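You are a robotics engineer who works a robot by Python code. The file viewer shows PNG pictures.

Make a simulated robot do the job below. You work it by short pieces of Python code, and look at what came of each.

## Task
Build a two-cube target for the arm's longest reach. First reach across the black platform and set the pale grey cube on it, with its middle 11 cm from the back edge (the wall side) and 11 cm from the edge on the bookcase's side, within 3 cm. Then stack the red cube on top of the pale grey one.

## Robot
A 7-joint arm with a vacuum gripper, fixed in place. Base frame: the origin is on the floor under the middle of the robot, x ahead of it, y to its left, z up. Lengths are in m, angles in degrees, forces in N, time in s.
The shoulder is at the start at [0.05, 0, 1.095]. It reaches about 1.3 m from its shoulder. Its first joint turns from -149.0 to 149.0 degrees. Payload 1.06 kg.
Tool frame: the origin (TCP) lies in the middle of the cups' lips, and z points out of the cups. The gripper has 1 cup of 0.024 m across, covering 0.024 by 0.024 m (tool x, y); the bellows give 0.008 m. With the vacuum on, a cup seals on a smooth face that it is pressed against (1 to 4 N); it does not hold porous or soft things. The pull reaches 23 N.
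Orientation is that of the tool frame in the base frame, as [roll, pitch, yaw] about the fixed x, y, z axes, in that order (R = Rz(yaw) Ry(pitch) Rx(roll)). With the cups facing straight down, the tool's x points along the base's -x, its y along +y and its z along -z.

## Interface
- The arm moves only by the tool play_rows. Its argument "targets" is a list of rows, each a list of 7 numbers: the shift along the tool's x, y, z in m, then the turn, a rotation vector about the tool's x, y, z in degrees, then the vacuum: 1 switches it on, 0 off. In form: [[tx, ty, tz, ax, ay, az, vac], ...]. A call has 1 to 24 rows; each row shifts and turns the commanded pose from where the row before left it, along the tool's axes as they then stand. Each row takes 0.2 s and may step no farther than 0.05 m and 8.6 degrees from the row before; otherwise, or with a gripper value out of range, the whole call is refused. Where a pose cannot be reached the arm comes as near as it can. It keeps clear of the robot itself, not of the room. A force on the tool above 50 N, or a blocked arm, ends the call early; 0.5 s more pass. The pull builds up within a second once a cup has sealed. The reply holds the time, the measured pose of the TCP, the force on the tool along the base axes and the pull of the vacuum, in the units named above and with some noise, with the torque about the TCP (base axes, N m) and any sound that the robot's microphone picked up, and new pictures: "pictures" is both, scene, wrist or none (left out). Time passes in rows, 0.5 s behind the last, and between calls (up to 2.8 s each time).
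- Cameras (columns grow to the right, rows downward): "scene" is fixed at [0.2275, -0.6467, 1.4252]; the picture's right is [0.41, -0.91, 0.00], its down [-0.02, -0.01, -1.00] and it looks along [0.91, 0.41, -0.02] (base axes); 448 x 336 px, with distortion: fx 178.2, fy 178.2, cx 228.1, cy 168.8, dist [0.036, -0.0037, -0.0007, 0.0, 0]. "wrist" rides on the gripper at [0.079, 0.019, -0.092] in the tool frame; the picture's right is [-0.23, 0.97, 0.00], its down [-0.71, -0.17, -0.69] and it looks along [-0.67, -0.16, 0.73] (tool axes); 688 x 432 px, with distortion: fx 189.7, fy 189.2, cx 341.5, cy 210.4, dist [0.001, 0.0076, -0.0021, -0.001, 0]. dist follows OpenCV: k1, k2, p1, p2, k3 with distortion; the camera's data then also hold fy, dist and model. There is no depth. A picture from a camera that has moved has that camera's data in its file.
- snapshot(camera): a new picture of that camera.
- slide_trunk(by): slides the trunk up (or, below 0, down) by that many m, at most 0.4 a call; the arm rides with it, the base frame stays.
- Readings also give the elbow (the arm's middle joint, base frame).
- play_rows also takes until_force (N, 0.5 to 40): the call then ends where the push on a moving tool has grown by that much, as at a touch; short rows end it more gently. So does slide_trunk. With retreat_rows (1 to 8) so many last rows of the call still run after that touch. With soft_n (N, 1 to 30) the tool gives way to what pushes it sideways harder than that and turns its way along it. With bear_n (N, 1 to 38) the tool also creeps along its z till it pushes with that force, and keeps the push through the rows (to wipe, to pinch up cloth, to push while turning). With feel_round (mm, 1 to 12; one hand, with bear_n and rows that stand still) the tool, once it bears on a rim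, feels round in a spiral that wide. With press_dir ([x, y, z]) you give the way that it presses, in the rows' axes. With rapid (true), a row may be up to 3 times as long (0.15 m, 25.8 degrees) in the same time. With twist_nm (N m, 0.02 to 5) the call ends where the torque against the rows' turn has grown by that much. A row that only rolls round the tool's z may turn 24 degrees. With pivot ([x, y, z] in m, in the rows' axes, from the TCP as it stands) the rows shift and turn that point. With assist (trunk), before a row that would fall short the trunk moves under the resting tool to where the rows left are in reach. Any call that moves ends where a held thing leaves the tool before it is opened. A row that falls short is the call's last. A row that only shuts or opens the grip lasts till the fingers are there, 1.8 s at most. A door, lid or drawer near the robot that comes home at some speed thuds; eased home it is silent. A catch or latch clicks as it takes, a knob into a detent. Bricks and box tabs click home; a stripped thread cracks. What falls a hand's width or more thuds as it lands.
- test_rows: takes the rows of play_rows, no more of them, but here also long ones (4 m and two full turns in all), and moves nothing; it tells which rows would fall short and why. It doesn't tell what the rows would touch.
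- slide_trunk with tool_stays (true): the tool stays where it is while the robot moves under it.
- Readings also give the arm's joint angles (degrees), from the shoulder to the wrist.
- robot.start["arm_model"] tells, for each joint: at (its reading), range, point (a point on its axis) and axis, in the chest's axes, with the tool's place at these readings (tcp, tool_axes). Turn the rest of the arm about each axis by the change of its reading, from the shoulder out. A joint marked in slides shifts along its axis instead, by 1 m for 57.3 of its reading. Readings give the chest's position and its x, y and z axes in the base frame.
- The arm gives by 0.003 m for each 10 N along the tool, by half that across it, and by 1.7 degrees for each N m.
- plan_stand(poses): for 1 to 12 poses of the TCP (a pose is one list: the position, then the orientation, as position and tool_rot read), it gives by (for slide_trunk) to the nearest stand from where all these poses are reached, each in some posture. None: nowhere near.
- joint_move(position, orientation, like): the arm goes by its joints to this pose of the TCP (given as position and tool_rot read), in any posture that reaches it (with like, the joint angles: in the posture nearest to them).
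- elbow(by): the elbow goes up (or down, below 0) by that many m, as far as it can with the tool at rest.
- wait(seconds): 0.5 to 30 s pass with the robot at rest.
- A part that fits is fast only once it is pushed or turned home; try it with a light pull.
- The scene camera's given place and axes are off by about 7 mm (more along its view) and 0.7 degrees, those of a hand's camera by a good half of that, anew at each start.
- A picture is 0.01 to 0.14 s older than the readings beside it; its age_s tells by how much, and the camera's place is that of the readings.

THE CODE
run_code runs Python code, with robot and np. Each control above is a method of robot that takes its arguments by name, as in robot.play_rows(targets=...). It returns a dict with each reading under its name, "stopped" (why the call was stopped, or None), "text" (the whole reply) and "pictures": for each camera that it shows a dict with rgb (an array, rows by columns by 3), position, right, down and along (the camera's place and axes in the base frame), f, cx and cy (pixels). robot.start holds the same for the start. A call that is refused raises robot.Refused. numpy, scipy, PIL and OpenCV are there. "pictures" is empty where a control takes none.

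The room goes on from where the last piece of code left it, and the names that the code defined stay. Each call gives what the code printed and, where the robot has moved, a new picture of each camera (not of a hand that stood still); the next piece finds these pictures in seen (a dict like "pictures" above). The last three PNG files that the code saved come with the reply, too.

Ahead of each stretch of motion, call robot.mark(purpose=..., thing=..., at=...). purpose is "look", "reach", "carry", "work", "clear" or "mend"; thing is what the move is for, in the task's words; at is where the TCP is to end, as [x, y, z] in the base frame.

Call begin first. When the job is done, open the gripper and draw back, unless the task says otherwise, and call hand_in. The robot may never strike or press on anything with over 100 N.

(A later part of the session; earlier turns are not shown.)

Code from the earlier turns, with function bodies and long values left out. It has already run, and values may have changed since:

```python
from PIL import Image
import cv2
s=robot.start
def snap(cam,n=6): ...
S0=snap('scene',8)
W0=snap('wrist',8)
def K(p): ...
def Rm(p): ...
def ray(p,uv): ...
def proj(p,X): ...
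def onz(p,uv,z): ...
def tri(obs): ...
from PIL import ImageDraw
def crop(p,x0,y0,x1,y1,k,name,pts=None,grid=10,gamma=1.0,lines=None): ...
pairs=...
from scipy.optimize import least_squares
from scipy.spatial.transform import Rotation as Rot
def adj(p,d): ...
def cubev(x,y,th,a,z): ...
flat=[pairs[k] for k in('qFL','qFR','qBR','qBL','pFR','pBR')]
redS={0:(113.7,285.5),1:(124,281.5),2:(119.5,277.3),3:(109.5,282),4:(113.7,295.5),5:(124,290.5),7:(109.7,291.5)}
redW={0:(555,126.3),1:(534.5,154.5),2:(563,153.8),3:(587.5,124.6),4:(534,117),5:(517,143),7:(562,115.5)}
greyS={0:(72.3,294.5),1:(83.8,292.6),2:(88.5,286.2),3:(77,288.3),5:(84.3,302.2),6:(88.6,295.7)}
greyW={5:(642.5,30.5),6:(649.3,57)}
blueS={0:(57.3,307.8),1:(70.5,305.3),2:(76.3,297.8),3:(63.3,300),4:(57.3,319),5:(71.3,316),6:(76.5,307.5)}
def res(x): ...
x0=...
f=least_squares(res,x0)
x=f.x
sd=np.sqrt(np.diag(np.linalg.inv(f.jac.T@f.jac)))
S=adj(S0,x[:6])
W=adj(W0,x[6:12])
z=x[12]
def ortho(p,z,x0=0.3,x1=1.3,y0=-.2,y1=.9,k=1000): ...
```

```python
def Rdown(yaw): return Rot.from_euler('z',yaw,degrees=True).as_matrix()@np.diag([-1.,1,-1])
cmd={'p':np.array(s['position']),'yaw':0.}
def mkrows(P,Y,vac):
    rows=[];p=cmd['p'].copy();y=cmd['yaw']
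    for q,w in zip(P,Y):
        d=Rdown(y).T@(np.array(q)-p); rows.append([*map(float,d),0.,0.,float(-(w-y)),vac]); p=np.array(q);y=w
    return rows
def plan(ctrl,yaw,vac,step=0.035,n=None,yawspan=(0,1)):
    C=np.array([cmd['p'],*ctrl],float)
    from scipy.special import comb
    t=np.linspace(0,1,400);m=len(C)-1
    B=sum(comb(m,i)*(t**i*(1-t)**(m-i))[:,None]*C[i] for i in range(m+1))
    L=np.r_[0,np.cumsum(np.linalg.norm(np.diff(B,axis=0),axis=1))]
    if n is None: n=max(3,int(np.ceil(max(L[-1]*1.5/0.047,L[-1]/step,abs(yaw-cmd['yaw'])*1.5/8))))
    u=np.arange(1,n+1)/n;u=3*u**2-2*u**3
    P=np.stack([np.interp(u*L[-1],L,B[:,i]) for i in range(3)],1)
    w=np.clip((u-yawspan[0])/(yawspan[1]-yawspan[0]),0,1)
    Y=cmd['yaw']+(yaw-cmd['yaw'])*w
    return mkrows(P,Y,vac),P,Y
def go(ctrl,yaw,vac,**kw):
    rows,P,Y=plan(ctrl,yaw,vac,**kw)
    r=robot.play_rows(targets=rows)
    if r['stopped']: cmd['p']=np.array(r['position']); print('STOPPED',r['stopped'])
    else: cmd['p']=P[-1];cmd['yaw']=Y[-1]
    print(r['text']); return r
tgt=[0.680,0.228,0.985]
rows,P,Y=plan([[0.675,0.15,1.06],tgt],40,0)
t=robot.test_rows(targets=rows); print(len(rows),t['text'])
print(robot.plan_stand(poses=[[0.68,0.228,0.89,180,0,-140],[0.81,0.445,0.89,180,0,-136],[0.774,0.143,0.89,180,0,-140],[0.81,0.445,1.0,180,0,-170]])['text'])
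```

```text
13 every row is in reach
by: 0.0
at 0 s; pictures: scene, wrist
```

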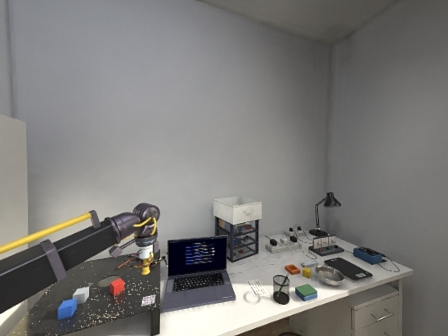

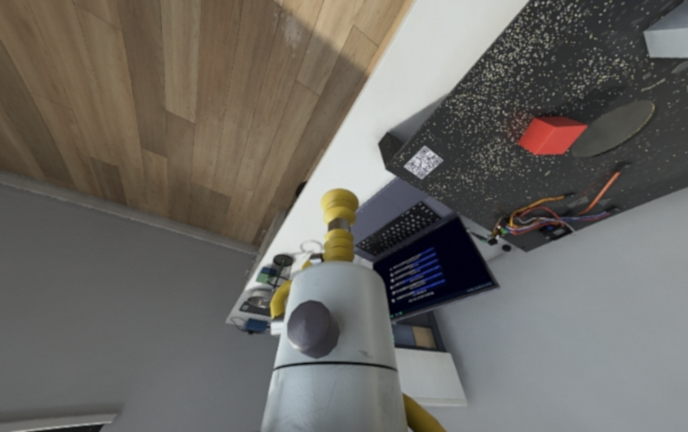

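```python
robot.mark(purpose='reach',thing='pale grey cube',at=[0.680,0.228,0.896])
r=go([[0.675,0.15,1.06],tgt],40,0)
r1=r
S1=snap('scene',4);W1=snap('wrist',4)
Image.fromarray(W1['rgb'][::-1,::-1]).resize((688*2,432*2),Image.LANCZOS).save('a.png')
ortho(adj(W1,x[6:12]),z).save('b.png')
crop(S1,0,205,170,336,8,'c.png',gamma=0.7)
```

```text
time: 3.1
position: [0.6799, 0.2288, 0.9846]
tool_rot: [-179.9, 0.0, -140.0]
ft_force: [0.2, 0.4, 0.4]
moment: [0.0, -0.01, -0.01]
pull: 0.1
joint angles: [-20.0, 97.0, 5.3, 5.9, -0.2, -96.9, -20.0]
elbow: [0.5882, 0.1941, 1.1676]
joints allow a turn about the tool's z of: [190.0, -150.0]
trunk travel left (down, up): [-0.59, 0.12]
chest position: [0.0007, 0.0002, 1.0938]
chest axes: [[1.0, 0.0, 0.0], [0.0, 1.0, 0.0], [0.0, 0.0, 1.0]]
at 3 s; pictures: scene, wrist, a.png, b.png, c.png
```

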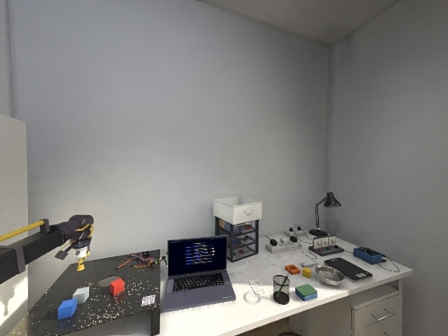

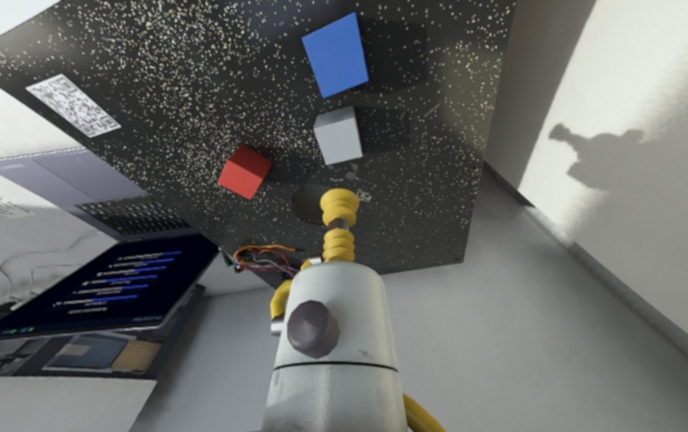

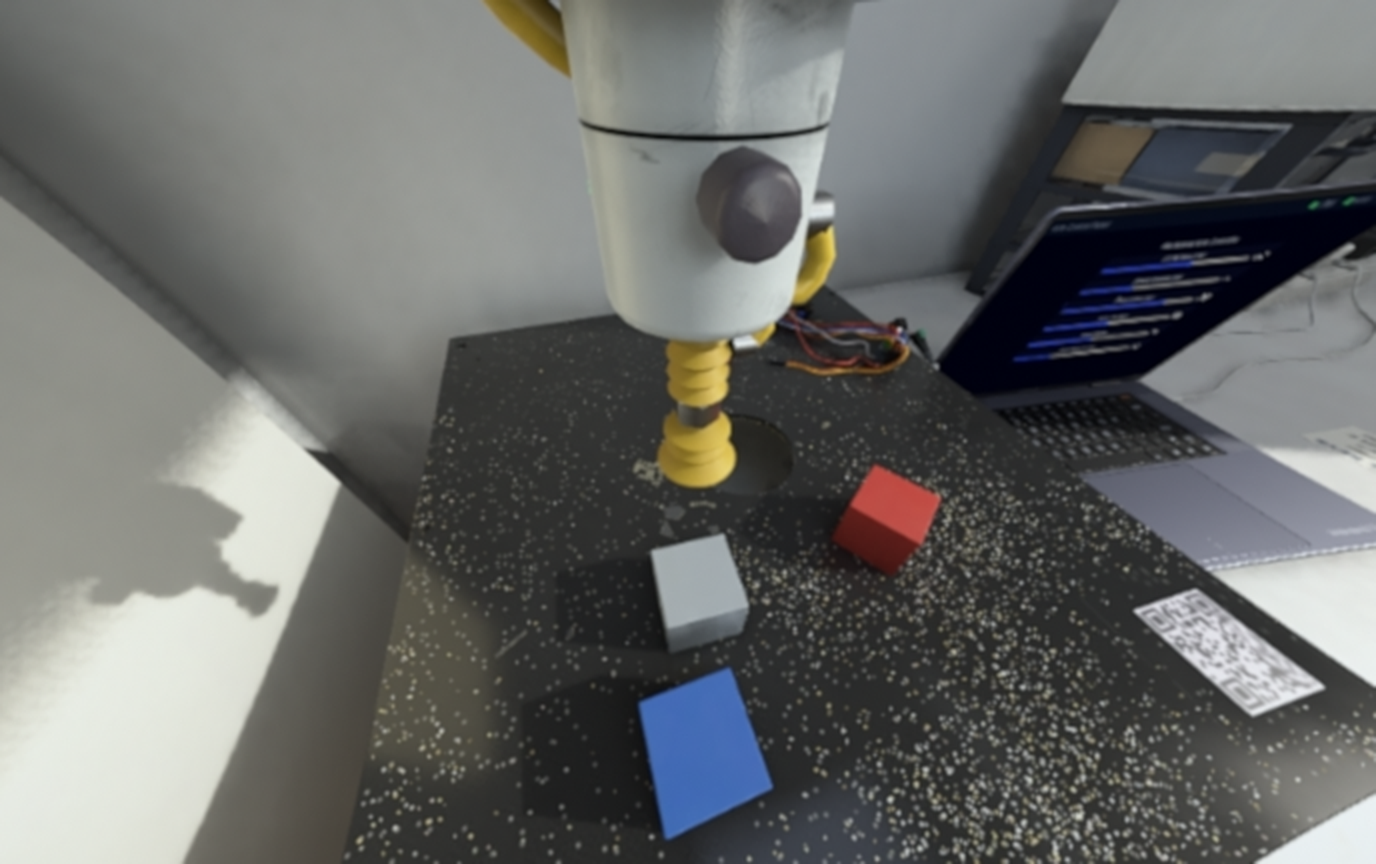

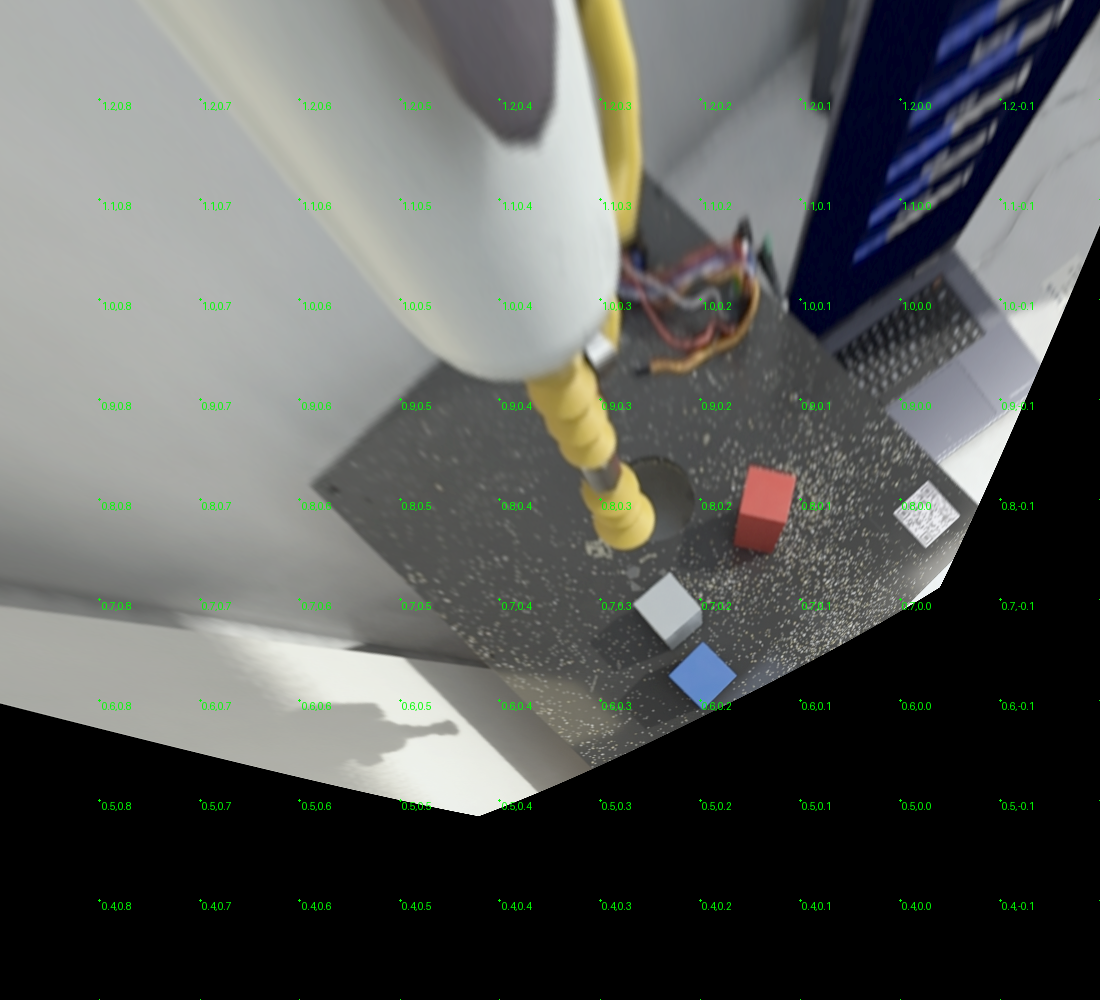

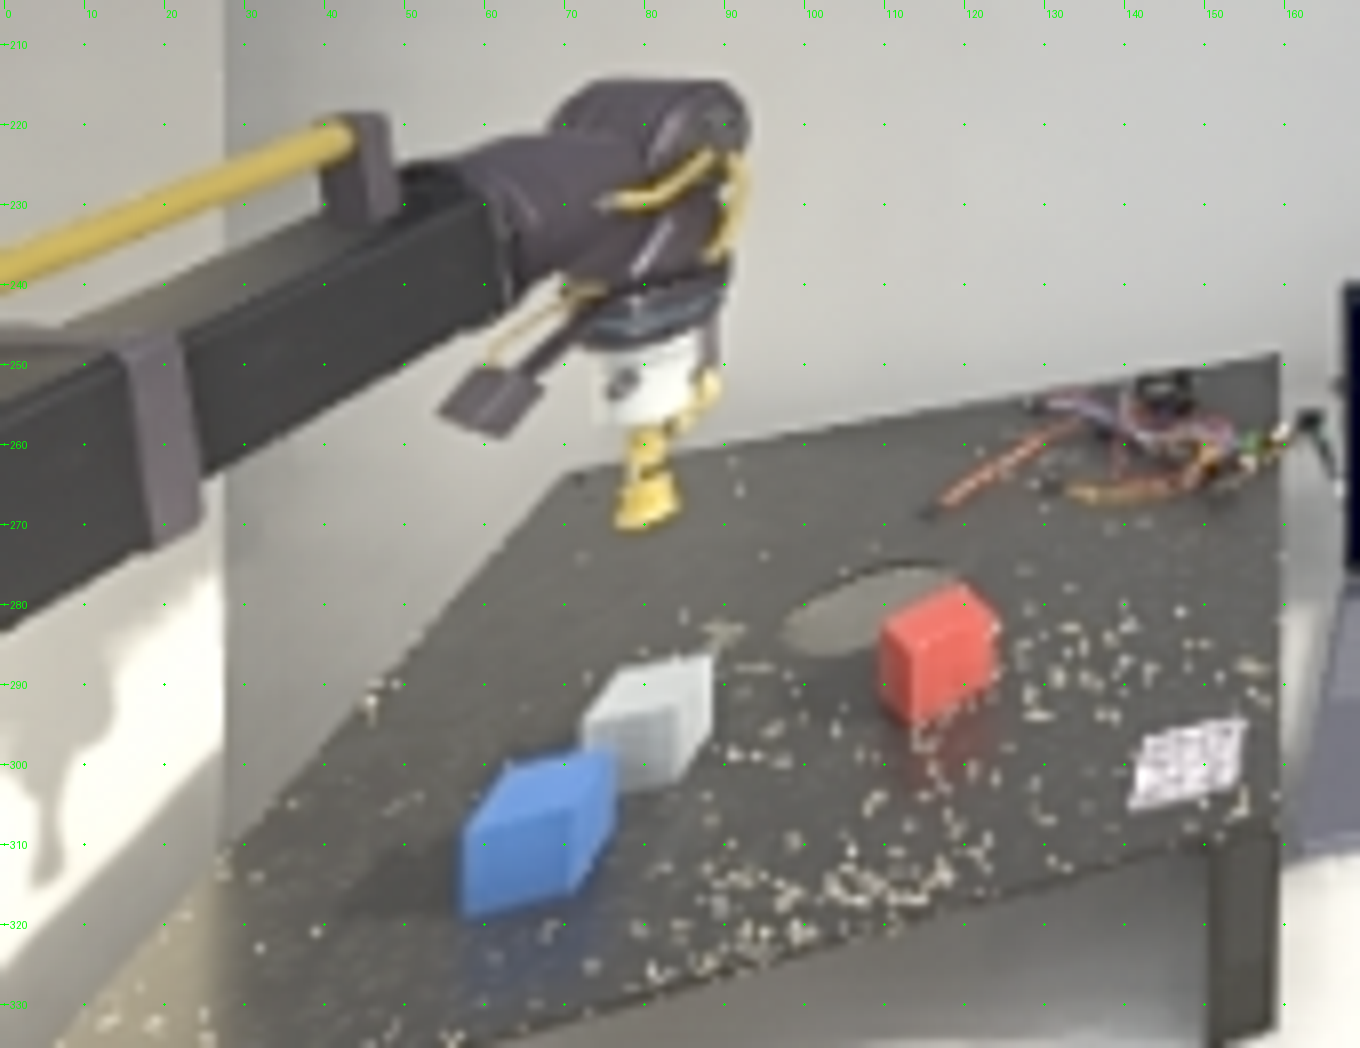

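```python
crop(W1,205,95,375,205,9,'a.png',gamma=0.8)
crop(W1,370,140,520,285,8,'b.png',gamma=0.8)
crop(W1,0,0,160,150,8,'c.png',gamma=0.8)
Wa=adj(W1,x[6:12])
for j in range(3): print(proj(Wa,cubev(*x[14+3*j:17+3*j],x[13],z)).round(1).tolist())
```

```text
[[226.0, 162.1], [215.8, 186.1], [249.8, 202.3], [262.4, 181.8], [240.6, 145.6], [230.4, 168.2], [259.7, 183.8], [271.8, 164.2]]
[[355.3, 120.2], [313.8, 131.7], [326.9, 167.8], [363.3, 159.2], [353.4, 107.2], [317.7, 117.6], [328.8, 150.9], [360.6, 142.8]]
[[358.3, 16.5], [302.7, 38.7], [322.0, 100.8], [368.6, 85.8], [355.2, 19.0], [309.7, 37.1], [325.0, 90.1], [364.4, 77.0]]
at 3 s; pictures: a.png, b.png, c.png
```

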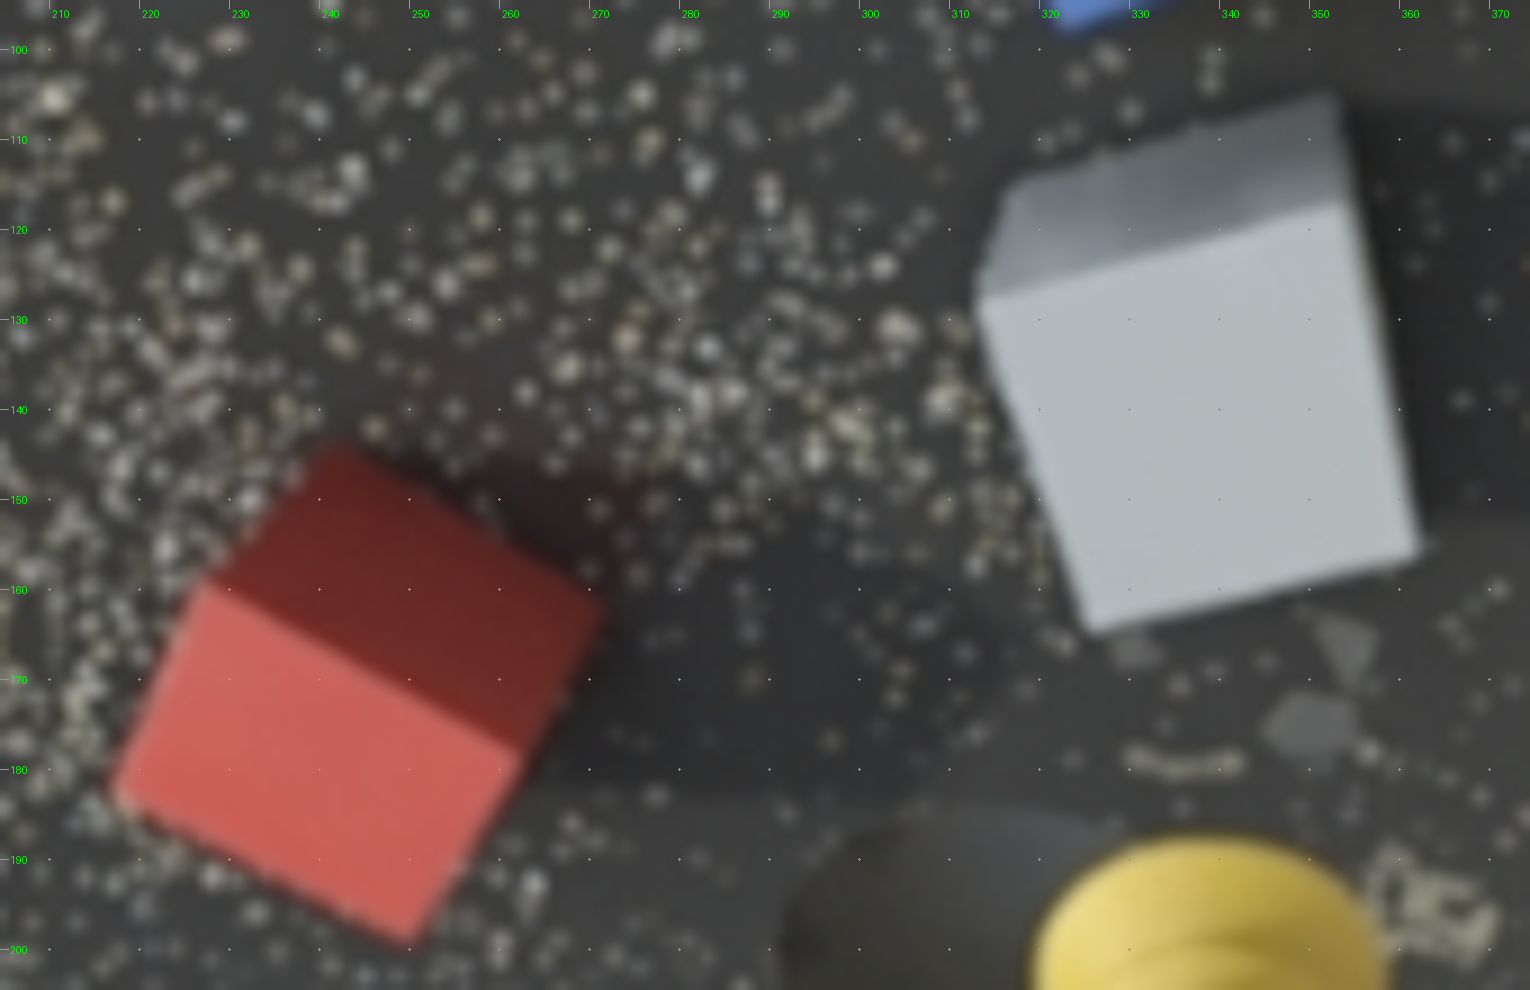

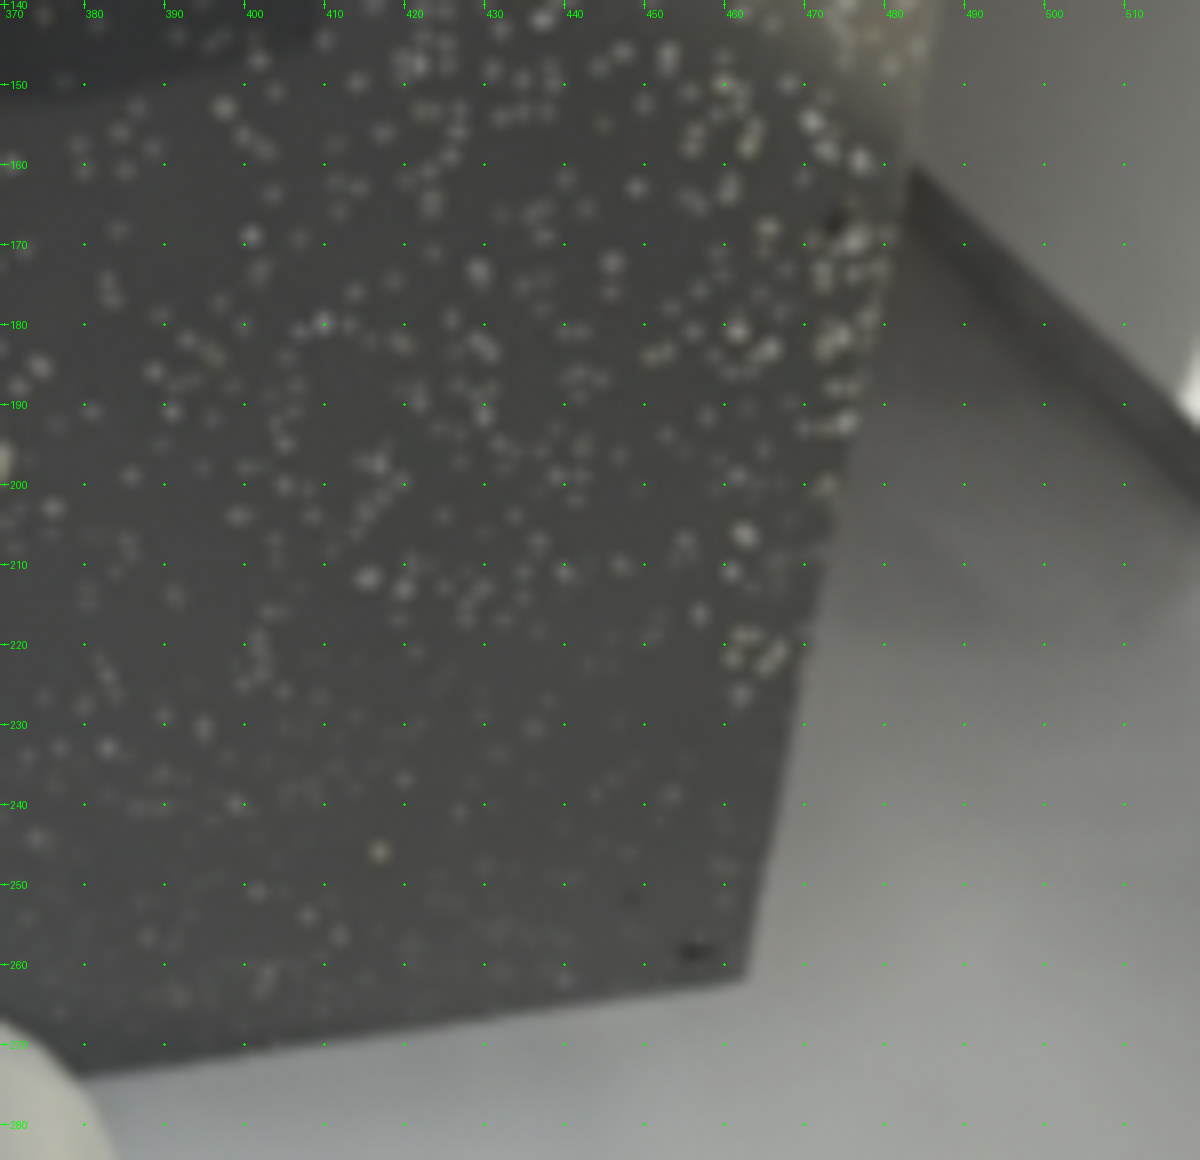

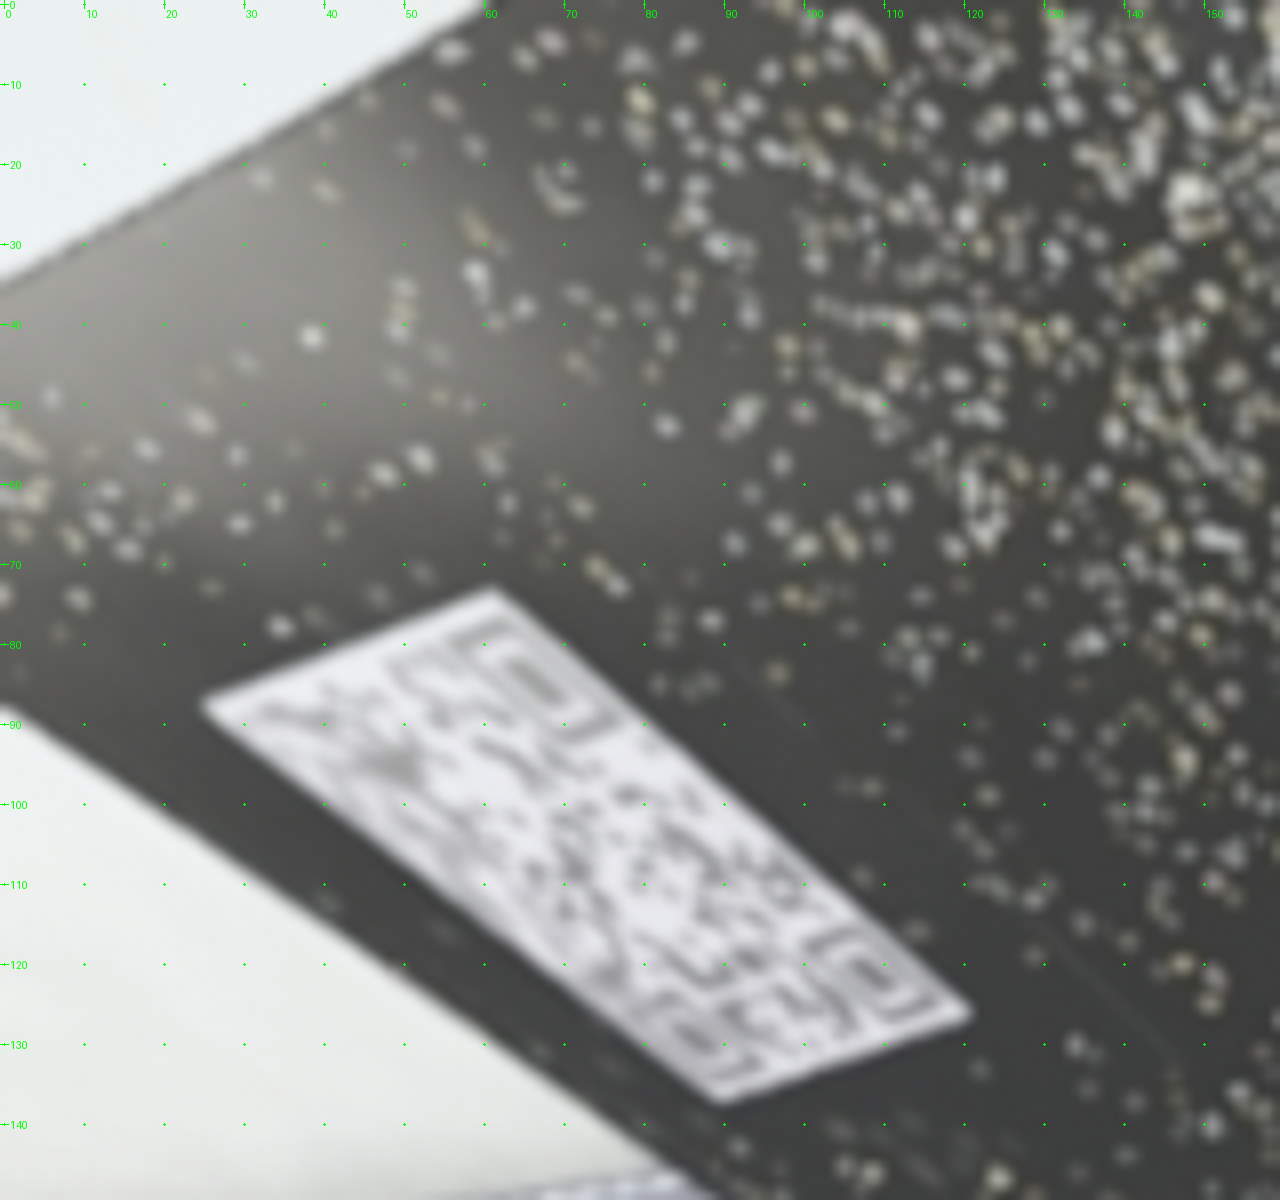

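```python
redW1={0:(226.8,158.8),1:(216.3,183),2:(250,200),3:(262.5,178.5),4:(241.5,142.7),7:(272.3,161.5)}
greyW1={0:(354.4,116.6),1:(312.8,128.3),2:(325.6,165.2),3:(362.4,156.5),4:(352.8,104.5),5:(316.8,114.8)}
blueW1={0:(354.5,13),1:(301.5,38),2:(323,98.3),3:(368,79.5)}
flatW1=[(61,72.8),(24.2,87.5),(89.5,137.6),(121.6,126)]
pBL=((70.5,263.5),(462.8,262.2))
def res2(x):
    S=adj(S0,x[:6]);W=adj(W0,x[6:12]);z=x[12];a=x[13]
    V1=adj(adj(W1,x[6:12]),x[37:43])
    r=[res(x),x[37:40]/.0007,x[40:43]/np.radians(.1)]
    for i,v in enumerate(flatW1): r.append((proj(V1,[*x[23+2*i:25+2*i],z])[0]-v)/.7)
    for j,o in enumerate((redW1,greyW1)):
        V=cubev(*x[14+3*j:17+3*j],a,z)
        for k,u in o.items(): r.append((proj(V1,V[k])[0]-u)/.5)
    X=[*x[35:37],z]; r+=[(proj(S,X)[0]-pBL[0])/.5,(proj(V1,X)[0]-pBL[1])/.5]
    r.append((proj(S,[*x[33:35],z])[0]-(159.4,248.5))/.5)
    r.append((proj(S,r1['position'])[0]-(80.5,269))/.6)
    return np.concatenate(r)
f=least_squares(res2,np.r_[x,.815,.59,np.zeros(6)]); x2=f.x
sd=np.sqrt(np.diag(np.linalg.inv(f.jac.T@f.jac)))
print(f.cost,len(f.fun)); print(x2[:3],np.degrees(x2[3:6]),x2[6:9],np.degrees(x2[9:12])); print(x2[12:14],sd[12:14]); print(x2[14:23].reshape(3,3),sd[14:23]); print(x2[23:37].reshape(-1,2),sd[35:37]); print(f.fun.round(1))
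z=x2[12];S=adj(S1,x2[:6]);V1=adj(W1,x2[6:12])
BL=x2[35:37];BR=x2[33:35];FR=x2[31:33]
eb=(BR-BL)/np.linalg.norm(BR-BL)
print(np.degrees(np.arctan2(eb[1],eb[0])),np.linalg.norm(BR-BL),np.linalg.norm(BR-FR))
for p_,uv in((V1,(470.7,220)),(V1,(516,1)),(V1,(380,274.3)),(S,(28,311))):
    q=onz(p_,uv,z)[:2]-BL; print(q,np.degrees(np.arctan2(q[1],q[0])))
ef=np.array([eb[1],-eb[0]]); T=BL+.11*eb+.11*ef; print('T',T,np.degrees(x2[[16,19]]))
```

```text
19.828926037565985 144
[ 0.0009 -0.0054  0.0127] [-0.2977  0.2171 -0.488 ] [ 0.002   0.0014 -0.0043] [-0.1295 -0.2802 -0.3237]
[0.8545 0.0403] [0.0026 0.0002]
[[ 0.7735  0.1418 -0.2127]
 [ 0.6794  0.2259 -0.8501]
 [ 0.6222  0.197  -0.8377]] [0.0021 0.0012 0.0076 0.0018 0.0014 0.0068 0.0017 0.0023 0.0242]
[[ 0.7558 -0.0308]
 [ 0.7894 -0.0664]
 [ 0.8264 -0.0333]
 [ 0.7921  0.0031]
 [ 0.7855 -0.0985]
 [ 1.1444  0.2614]
 [ 0.8154  0.5915]] [0.0031 0.0045]
[ 0.1 -0.9  1.1 -0.5  0.4 -0.8  0.7  0.5 -0.7 -0.4 -0.8 -0.9  0.7  0.2  0.2  0.4  0.6 -0.4  1.2  0.4 -0.4 -0.1 -0.6 -0.5 -0.   0.5 -1.  -0.9 -0.
 -1.5 -0.1 -0.2  0.1 -0.   0.2  0.2 -0.2  1.  -0.7 -1.1  0.2  0.6  0.3  0.8 -0.5 -0.3 -0.9 -1.2 -0.3 -0.1  0.7  0.1 -0.1 -0.3 -0.1 -0.6  0.8  0.4
 -0.6 -0.  -0.5  0.1  0.1  0.3 -0.7  0.9  0.9  0.   0.5 -0.2  0.3 -0.2 -0.4  0.5  0.  -0.5  0.   0.5 -0.4 -0.2 -0.3  0.6  1.1 -0.3  0.5 -0.9  0.5
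  0.  -0.6  0.3 -0.9 -0.1 -0.2  0.1 -0.2 -0.5  0.2 -0.2 -0.   0.5 -0.3 -0.1 -0.2 -0.2  0.3 -0.5 -0.3 -0.2  0.1  0.4  0.4  0.7 -0.7  0.3  0.1 -0.1
  0.1 -1.   0.3  1.  -0.5  0.3 -0.3  0.3 -0.3  0.6 -0.1  0.   0.7 -0.5 -0.1 -0.1  0.  -0.2  0.6 -0.3  0.2  0.2  0.1  0.   0.5  1.   0.2 -0.5]
-45.09731948276032 0.466096187257985 0.5082667126888789
[-0.0993 -0.1   ] -134.7760711306319
[-0.2831 -0.284 ] -134.90604688864457
[ 0.1268 -0.1293] -45.55416644516683
[-0.2446 -0.2447] -134.9930934626828
T [0.8151 0.436 ] [-12.1876 -48.7096]
at 3 s; pictures: none, as the robot has not moved
```

```python
G=x2[17:19]
robot.mark(purpose='reach',thing='pale grey cube',at=[float(G[0]),float(G[1]),0.893])
def touch(dz,vac,F=3,st=0.003):
    n=int(round(dz/st))
    r=robot.play_rows(targets=[[0,0,st,0,0,0,vac]]*n,until_force=F)
    if r['stopped']: cmd['p'][2]=r['position'][2]
    else: cmd['p'][2]-=n*st
    print(r['text']); return r
r=go([[G[0],G[1],0.95],[G[0],G[1],0.904]],40,0,n=5)
r=touch(0.018,1,3)
```

```text
time: 4.5
position: [0.6795, 0.2269, 0.9033]
tool_rot: [-179.9, 0.0, -140.0]
ft_force: [-0.4, -0.1, -0.2]
moment: [-0.01, 0.01, 0.01]
pull: 0.0
joint angles: [-19.8, 90.2, 5.1, 5.7, -0.1, -90.1, -20.2]
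elbow: [0.5849, 0.193, 1.096]
joints allow a turn about the tool's z of: [190.0, -150.0]
trunk travel left (down, up): [-0.59, 0.12]
chest position: [0.0007, 0.0002, 1.0938]
chest axes: [[1.0, 0.0, 0.0], [0.0, 1.0, -0.0001], [0.0, 0.0001, 1.0]]
time: 6.2
position: [0.6803, 0.2284, 0.8927]
tool_rot: [-180.0, 0.0, -140.0]
ft_force: [0.0, -0.4, 0.4]
moment: [0.0, 0.02, -0.04]
pull: 22.5
joint angles: [-19.9, 89.1, 5.1, 5.7, -0.1, -89.1, -20.1]
elbow: [0.5838, 0.1956, 1.0883]
joints allow a turn about the tool's z of: [190.0, -150.0]
trunk travel left (down, up): [-0.59, 0.12]
chest position: [0.0007, 0.0002, 1.0938]
chest axes: [[1.0, 0.0, 0.0], [0.0, 1.0, -0.0001], [0.0, 0.0001, 1.0]]
stopped in row 6: the force on the tool changed by as much as was asked; the commanded pose now lies on the row's line, as far along as the tool got
at 6 s; pictures: scene, wrist
```

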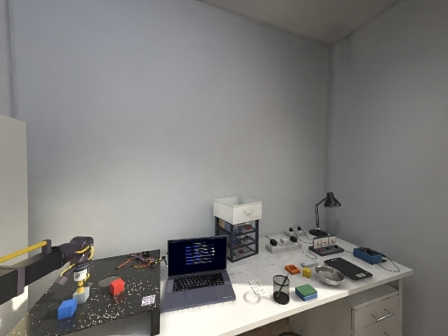

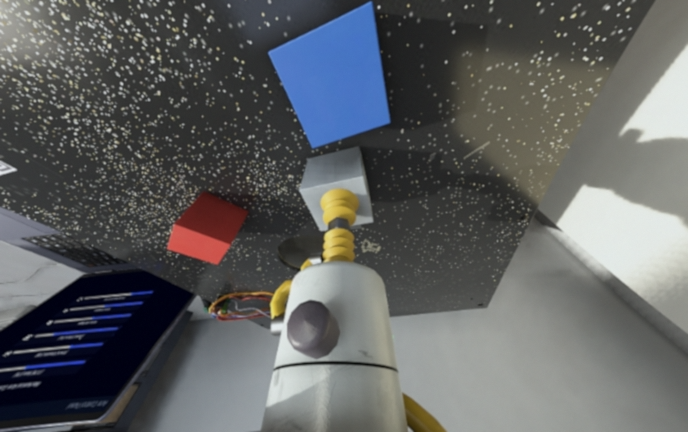

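```python
r2=r;W2=snap('wrist',3)
off=np.array(r2['position'][:2])-G; print(off)
robot.mark(purpose='carry',thing='pale grey cube',at=[float(T[0]),float(T[1]),0.893])
Tg=T+off*0.6
ctrl=[[G[0],G[1],0.99],[Tg[0],Tg[1],0.99],[Tg[0],Tg[1],0.902]]
rows,P,Y=plan(ctrl,43.6,1,n=14,yawspan=(.1,.9)); print(P.round(3)); t=robot.test_rows(targets=rows); print(t['text'])
if 'every row' in t['text']:
    r=go(ctrl,43.6,1,n=14,yawspan=(.1,.9)); r3=r
    W3=snap('wrist',3)
    ortho(adj(W3,x2[6:12]),z,0.6,1.0,0.25,0.7,2500).save('a.png')
    crop(W3,280,130,400,250,8,'b.png')
    crop(W2,280,130,400,250,8,'c.png')
```

```text
[0.0009 0.0025]
[[0.68  0.226 0.897]
 [0.681 0.228 0.91 ]
 [0.686 0.237 0.927]
 [0.697 0.253 0.943]
 [0.711 0.275 0.956]
 [0.728 0.301 0.964]
 [0.746 0.33  0.967]
 [0.764 0.358 0.966]
 [0.781 0.384 0.96 ]
 [0.796 0.408 0.95 ]
 [0.808 0.425 0.935]
 [0.814 0.435 0.919]
 [0.815 0.437 0.907]
 [0.816 0.437 0.902]]
every row is in reach
time: 9.4
position: [0.8148, 0.4383, 0.9001]
tool_rot: [180.0, 0.0, -136.6]
ft_force: [0.1, 0.5, -0.3]
moment: [0.0, 0.03, 0.0]
pull: 22.7
joint angles: [-29.8, 90.0, 11.2, 11.8, 0.0, -90.0, -13.7]
elbow: [0.73, 0.3887, 1.0938]
joints allow a turn about the tool's z of: [180.0, -150.0]
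trunk travel left (down, up): [-0.59, 0.12]
chest position: [0.0007, 0.0002, 1.0938]
chest axes: [[1.0, 0.0, 0.0], [0.0, 1.0, -0.0001], [0.0, 0.0001, 1.0]]
at 9 s; pictures: scene, wrist, a.png, b.png, c.png
```

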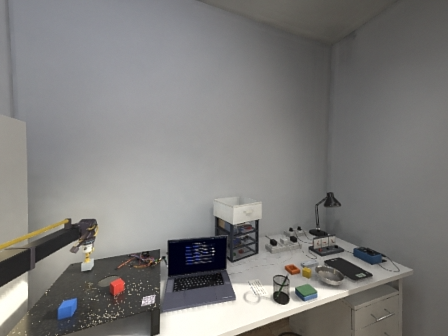

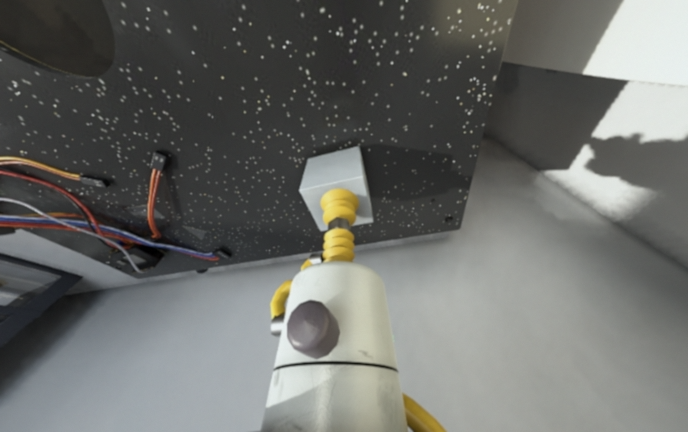

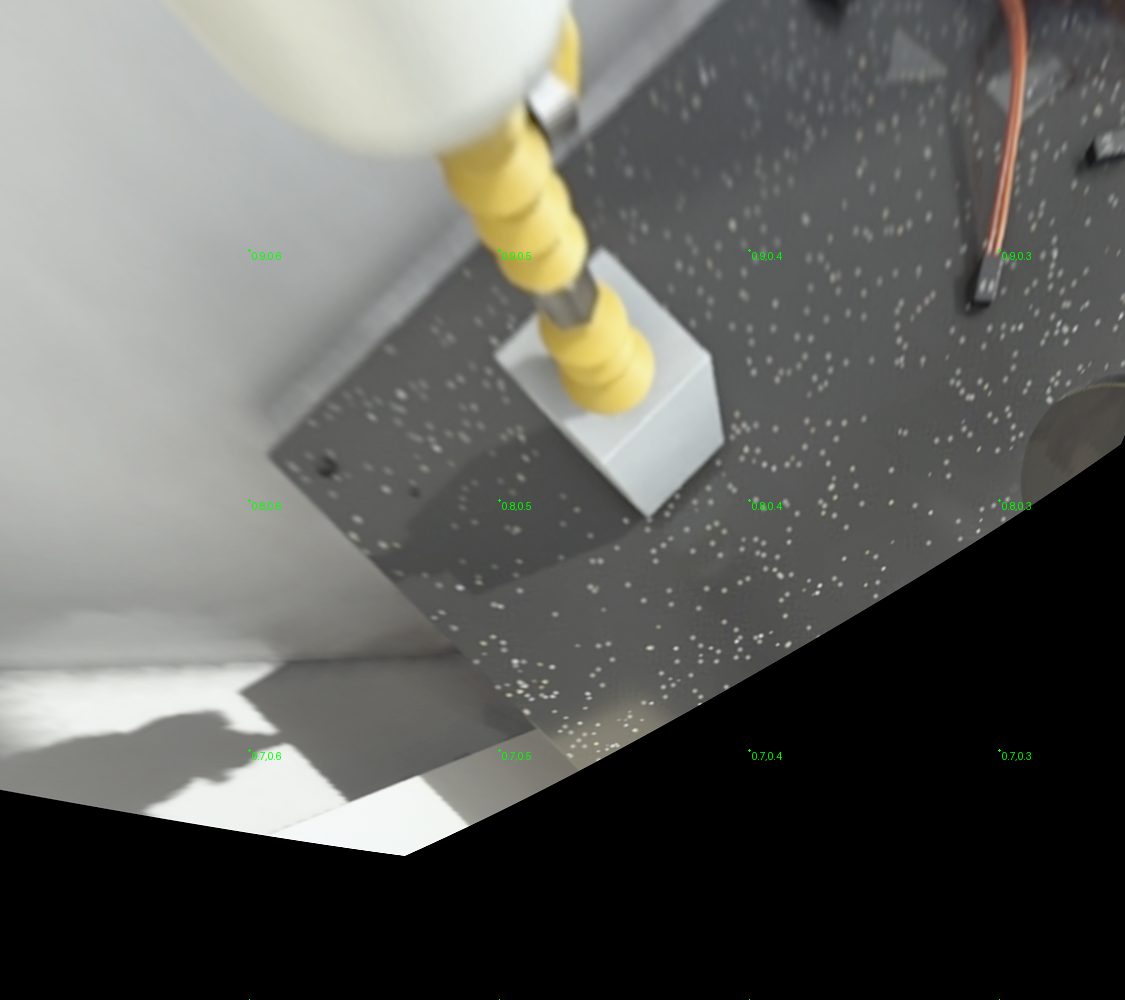

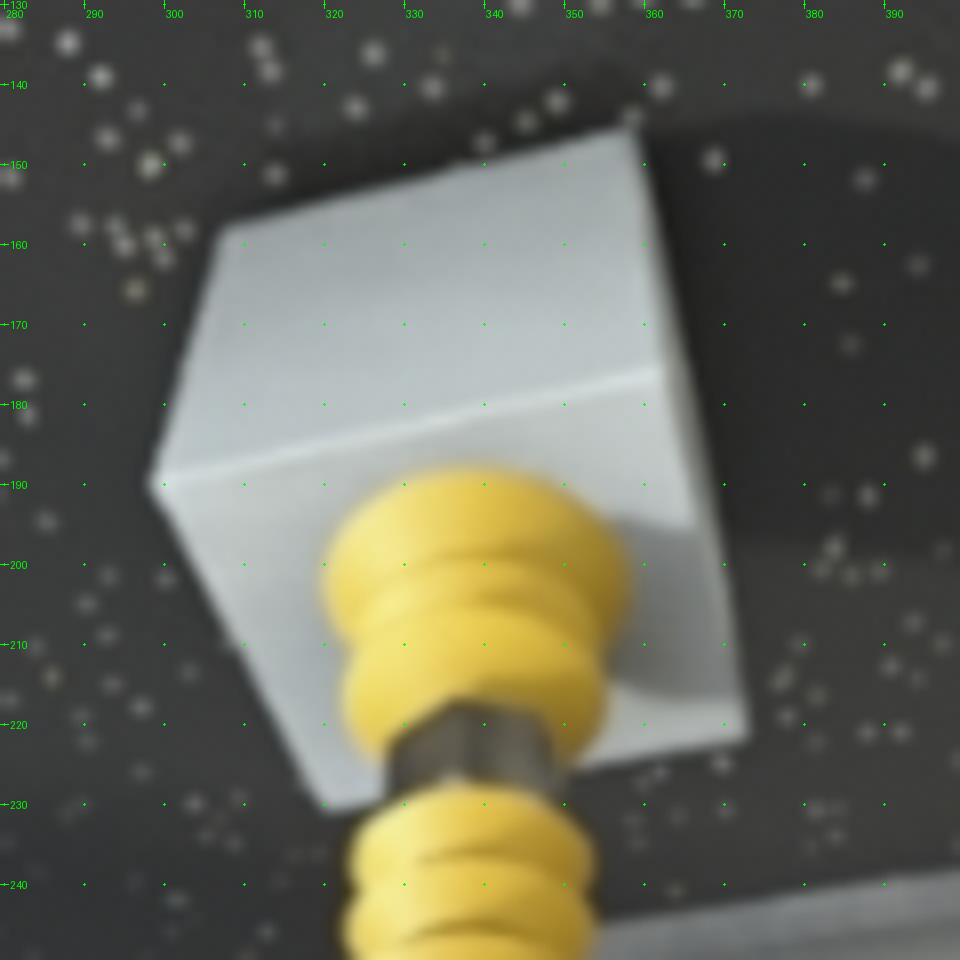

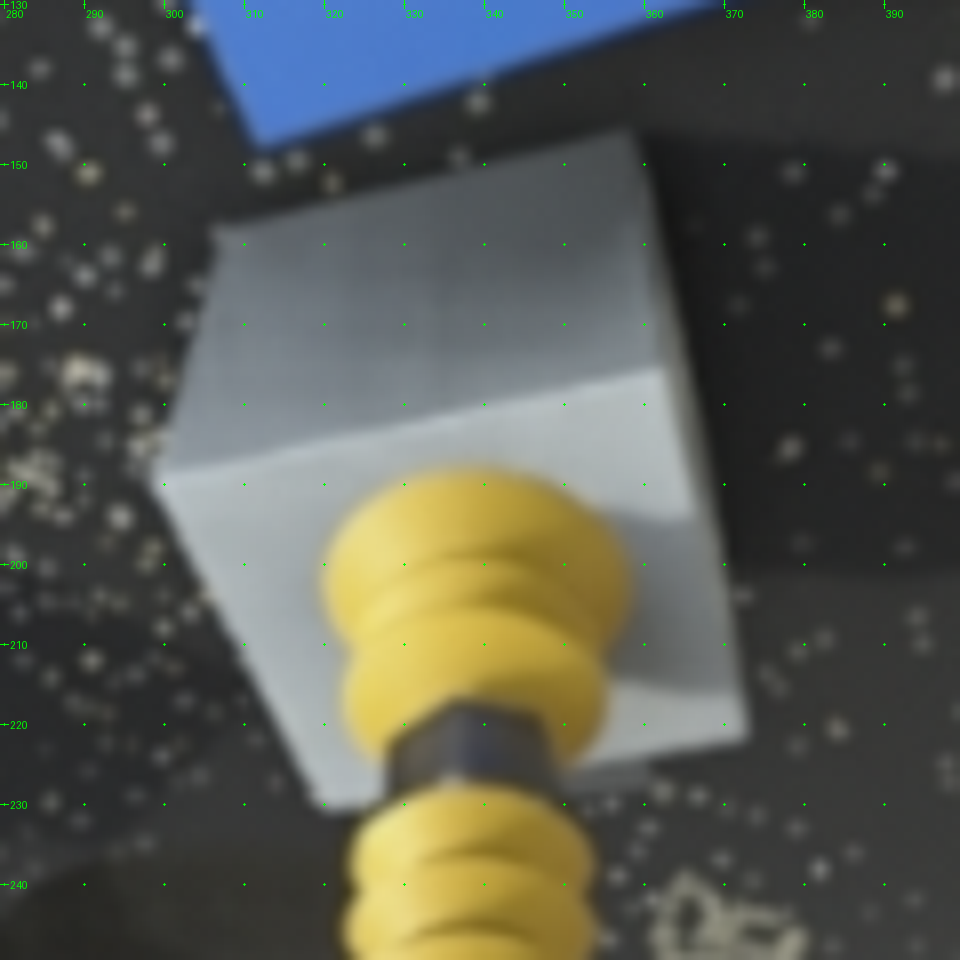

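```python
r=touch(0.015,1,3,st=0.0025); r4=r
```

```text
time: 11.1
position: [0.8141, 0.4383, 0.893]
tool_rot: [180.0, 0.0, -136.6]
ft_force: [0.3, -0.7, 0.1]
moment: [0.03, -0.01, -0.01]
pull: 23.2
joint angles: [-29.8, 89.3, 11.2, 11.8, 0.0, -89.4, -13.6]
elbow: [0.7291, 0.3886, 1.084]
joints allow a turn about the tool's z of: [180.0, -150.0]
trunk travel left (down, up): [-0.59, 0.12]
chest position: [0.0007, 0.0002, 1.0938]
chest axes: [[1.0, 0.0, 0.0], [0.0, 1.0, -0.0001], [0.0, 0.0001, 1.0]]
stopped in row 6: the force on the tool changed by as much as was asked; the commanded pose now lies on the row's line, as far along as the tool got
at 11 s; pictures: scene, wrist
```

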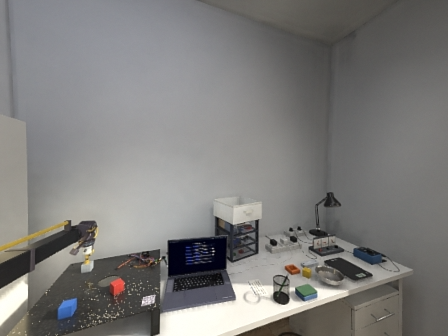

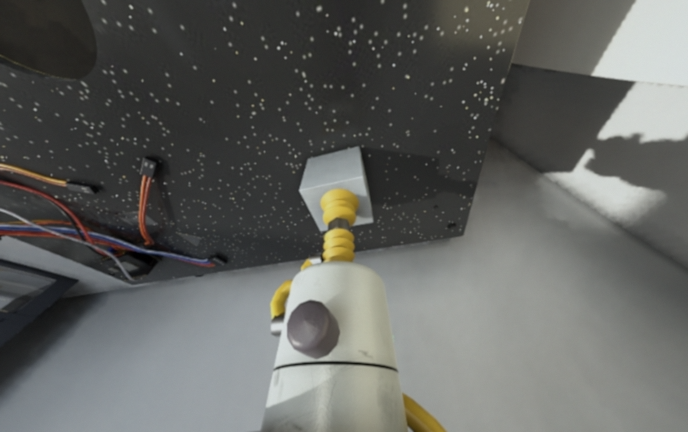

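```python
W4=snap('wrist',3)
top=[(362.3,175.7),(298,189.5),(319.6,231.4),(373.2,222)]
V2=adj(W2,x2[6:12]);V4=adj(W4,x2[6:12])
for V_,rr in((V2,r2),(V4,r4)):
    Q=np.array([onz(V_,u,rr['position'][2]) for u in top]); print(Q.mean(0),Q.mean(0)-rr['position'],np.linalg.norm(Q-np.roll(Q,1,0),axis=1))
Rr=x2[14:16]
robot.mark(purpose='clear',thing='pale grey cube',at=[float(v) for v in cmd['p']])
r=robot.play_rows(targets=[[0,0,0,0,0,0,0]]); print(r['pull'])
if r['pull']<2:
    robot.mark(purpose='reach',thing='red cube',at=[float(Rr[0]),float(Rr[1]),0.893])
    ctrl=[[cmd['p'][0],cmd['p'][1],1.0],[Rr[0],Rr[1],1.0],[Rr[0],Rr[1],0.905]]
    r=go(ctrl,43.6,0,n=14); r5=r
    W5=snap('wrist',3); V5=adj(W5,x2[6:12])
    crop(W5,280,120,400,250,8,'a.png',pts=proj(V5,cubev(*x2[14:17],x2[13],0.853)))
```

```text
[0.6829 0.2273 0.8927] [ 0.0026 -0.0011  0.    ] [0.0411 0.0405 0.0414 0.0414]
[0.8187 0.4379 0.893 ] [ 0.0046 -0.0004  0.    ] [0.0411 0.0407 0.0415 0.0415]
0.0
time: 15.0
position: [0.7742, 0.1402, 0.9016]
tool_rot: [180.0, 0.0, -136.6]
ft_force: [-0.1, -0.4, 0.6]
moment: [0.0, -0.02, -0.02]
pull: 0.2
joint angles: [-11.1, 90.1, 7.1, 7.6, 0.0, -90.2, -32.4]
elbow: [0.6762, 0.1211, 1.0928]
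joints allow a turn about the tool's z of: [200.0, -140.0]
trunk travel left (down, up): [-0.59, 0.12]
chest position: [0.0008, 0.0002, 1.0938]
chest axes: [[1.0, 0.0, -0.0001], [0.0, 1.0, -0.0001], [0.0001, 0.0001, 1.0]]
at 15 s; pictures: scene, wrist, a.png
```

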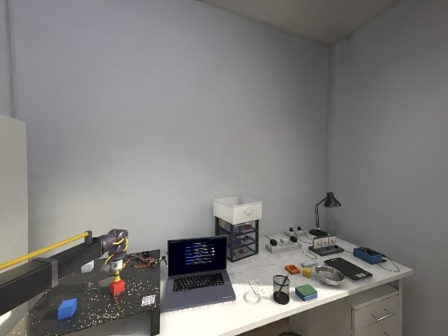

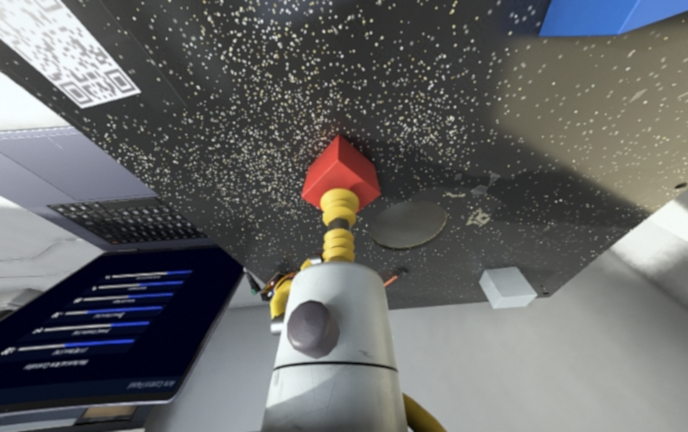

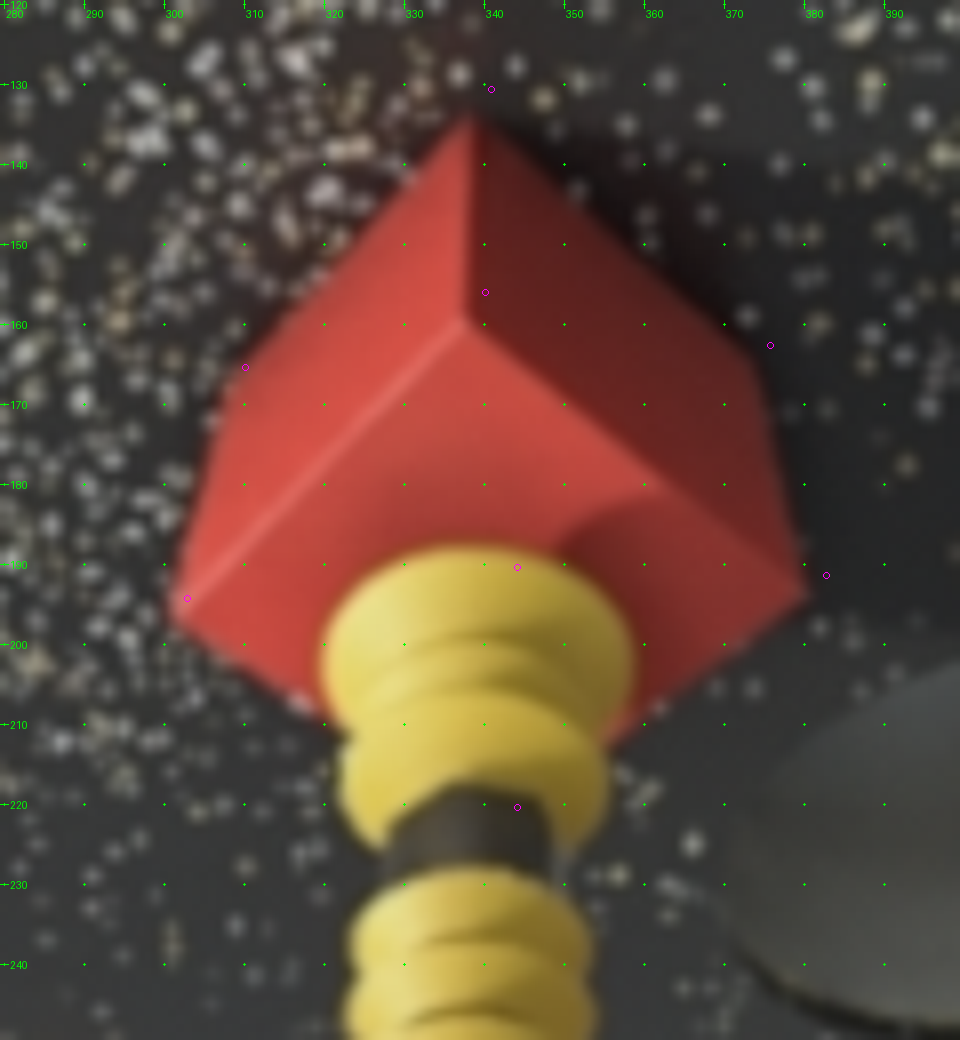

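```python
r=touch(0.018,1,3); r6=r
W6=snap('wrist',3)
def tcp_of(W_):
    # TCP from the camera pose, through the fixed mount
    c=Rm(W0).T@(np.array(s['position'])-W0['position']); return W_['position']+Rm(W_)@c
for W_,rr in((W1,r1),(W2,r2),(W3,r3),(W4,r4),(W5,r5),(W6,r6)): print(tcp_of(W_),rr['position'])
print(cmd)
crop(W6,280,120,400,250,8,'a.png')
crop(W6,460,245,580,335,10,'b.png')
```

```text
time: 16.7
position: [0.7725, 0.1414, 0.8912]
tool_rot: [180.0, 0.0, -136.6]
ft_force: [-0.9, 1.3, -0.1]
moment: [0.01, 0.0, -0.02]
pull: 22.7
joint angles: [-11.1, 89.2, 7.1, 7.6, -0.1, -89.2, -32.3]
elbow: [0.6756, 0.1215, 1.0866]
joints allow a turn about the tool's z of: [200.0, -140.0]
trunk travel left (down, up): [-0.59, 0.12]
chest position: [0.0007, 0.0002, 1.0938]
chest axes: [[1.0, 0.0, 0.0], [0.0, 1.0, -0.0001], [0.0, 0.0001, 1.0]]
stopped in row 6: the force on the tool changed by as much as was asked; the commanded pose now lies on the row's line, as far along as the tool got
[0.6789 0.2284 0.9831] [0.6799, 0.2288, 0.9846]
[0.6789 0.2263 0.8914] [0.6803, 0.2284, 0.8927]
[0.8155 0.4374 0.9013] [0.8148, 0.4383, 0.9001]
[0.8145 0.4366 0.8921] [0.8141, 0.4383, 0.893]
[0.7733 0.1395 0.9042] [0.7742, 0.1402, 0.9016]
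[0.773  0.142  0.8916] [0.7725, 0.1414, 0.8912]
{'p': array([0.7735, 0.1418, 0.8912]), 'yaw': np.float64(43.6)}
at 17 s; pictures: scene, wrist, a.png, b.png
```

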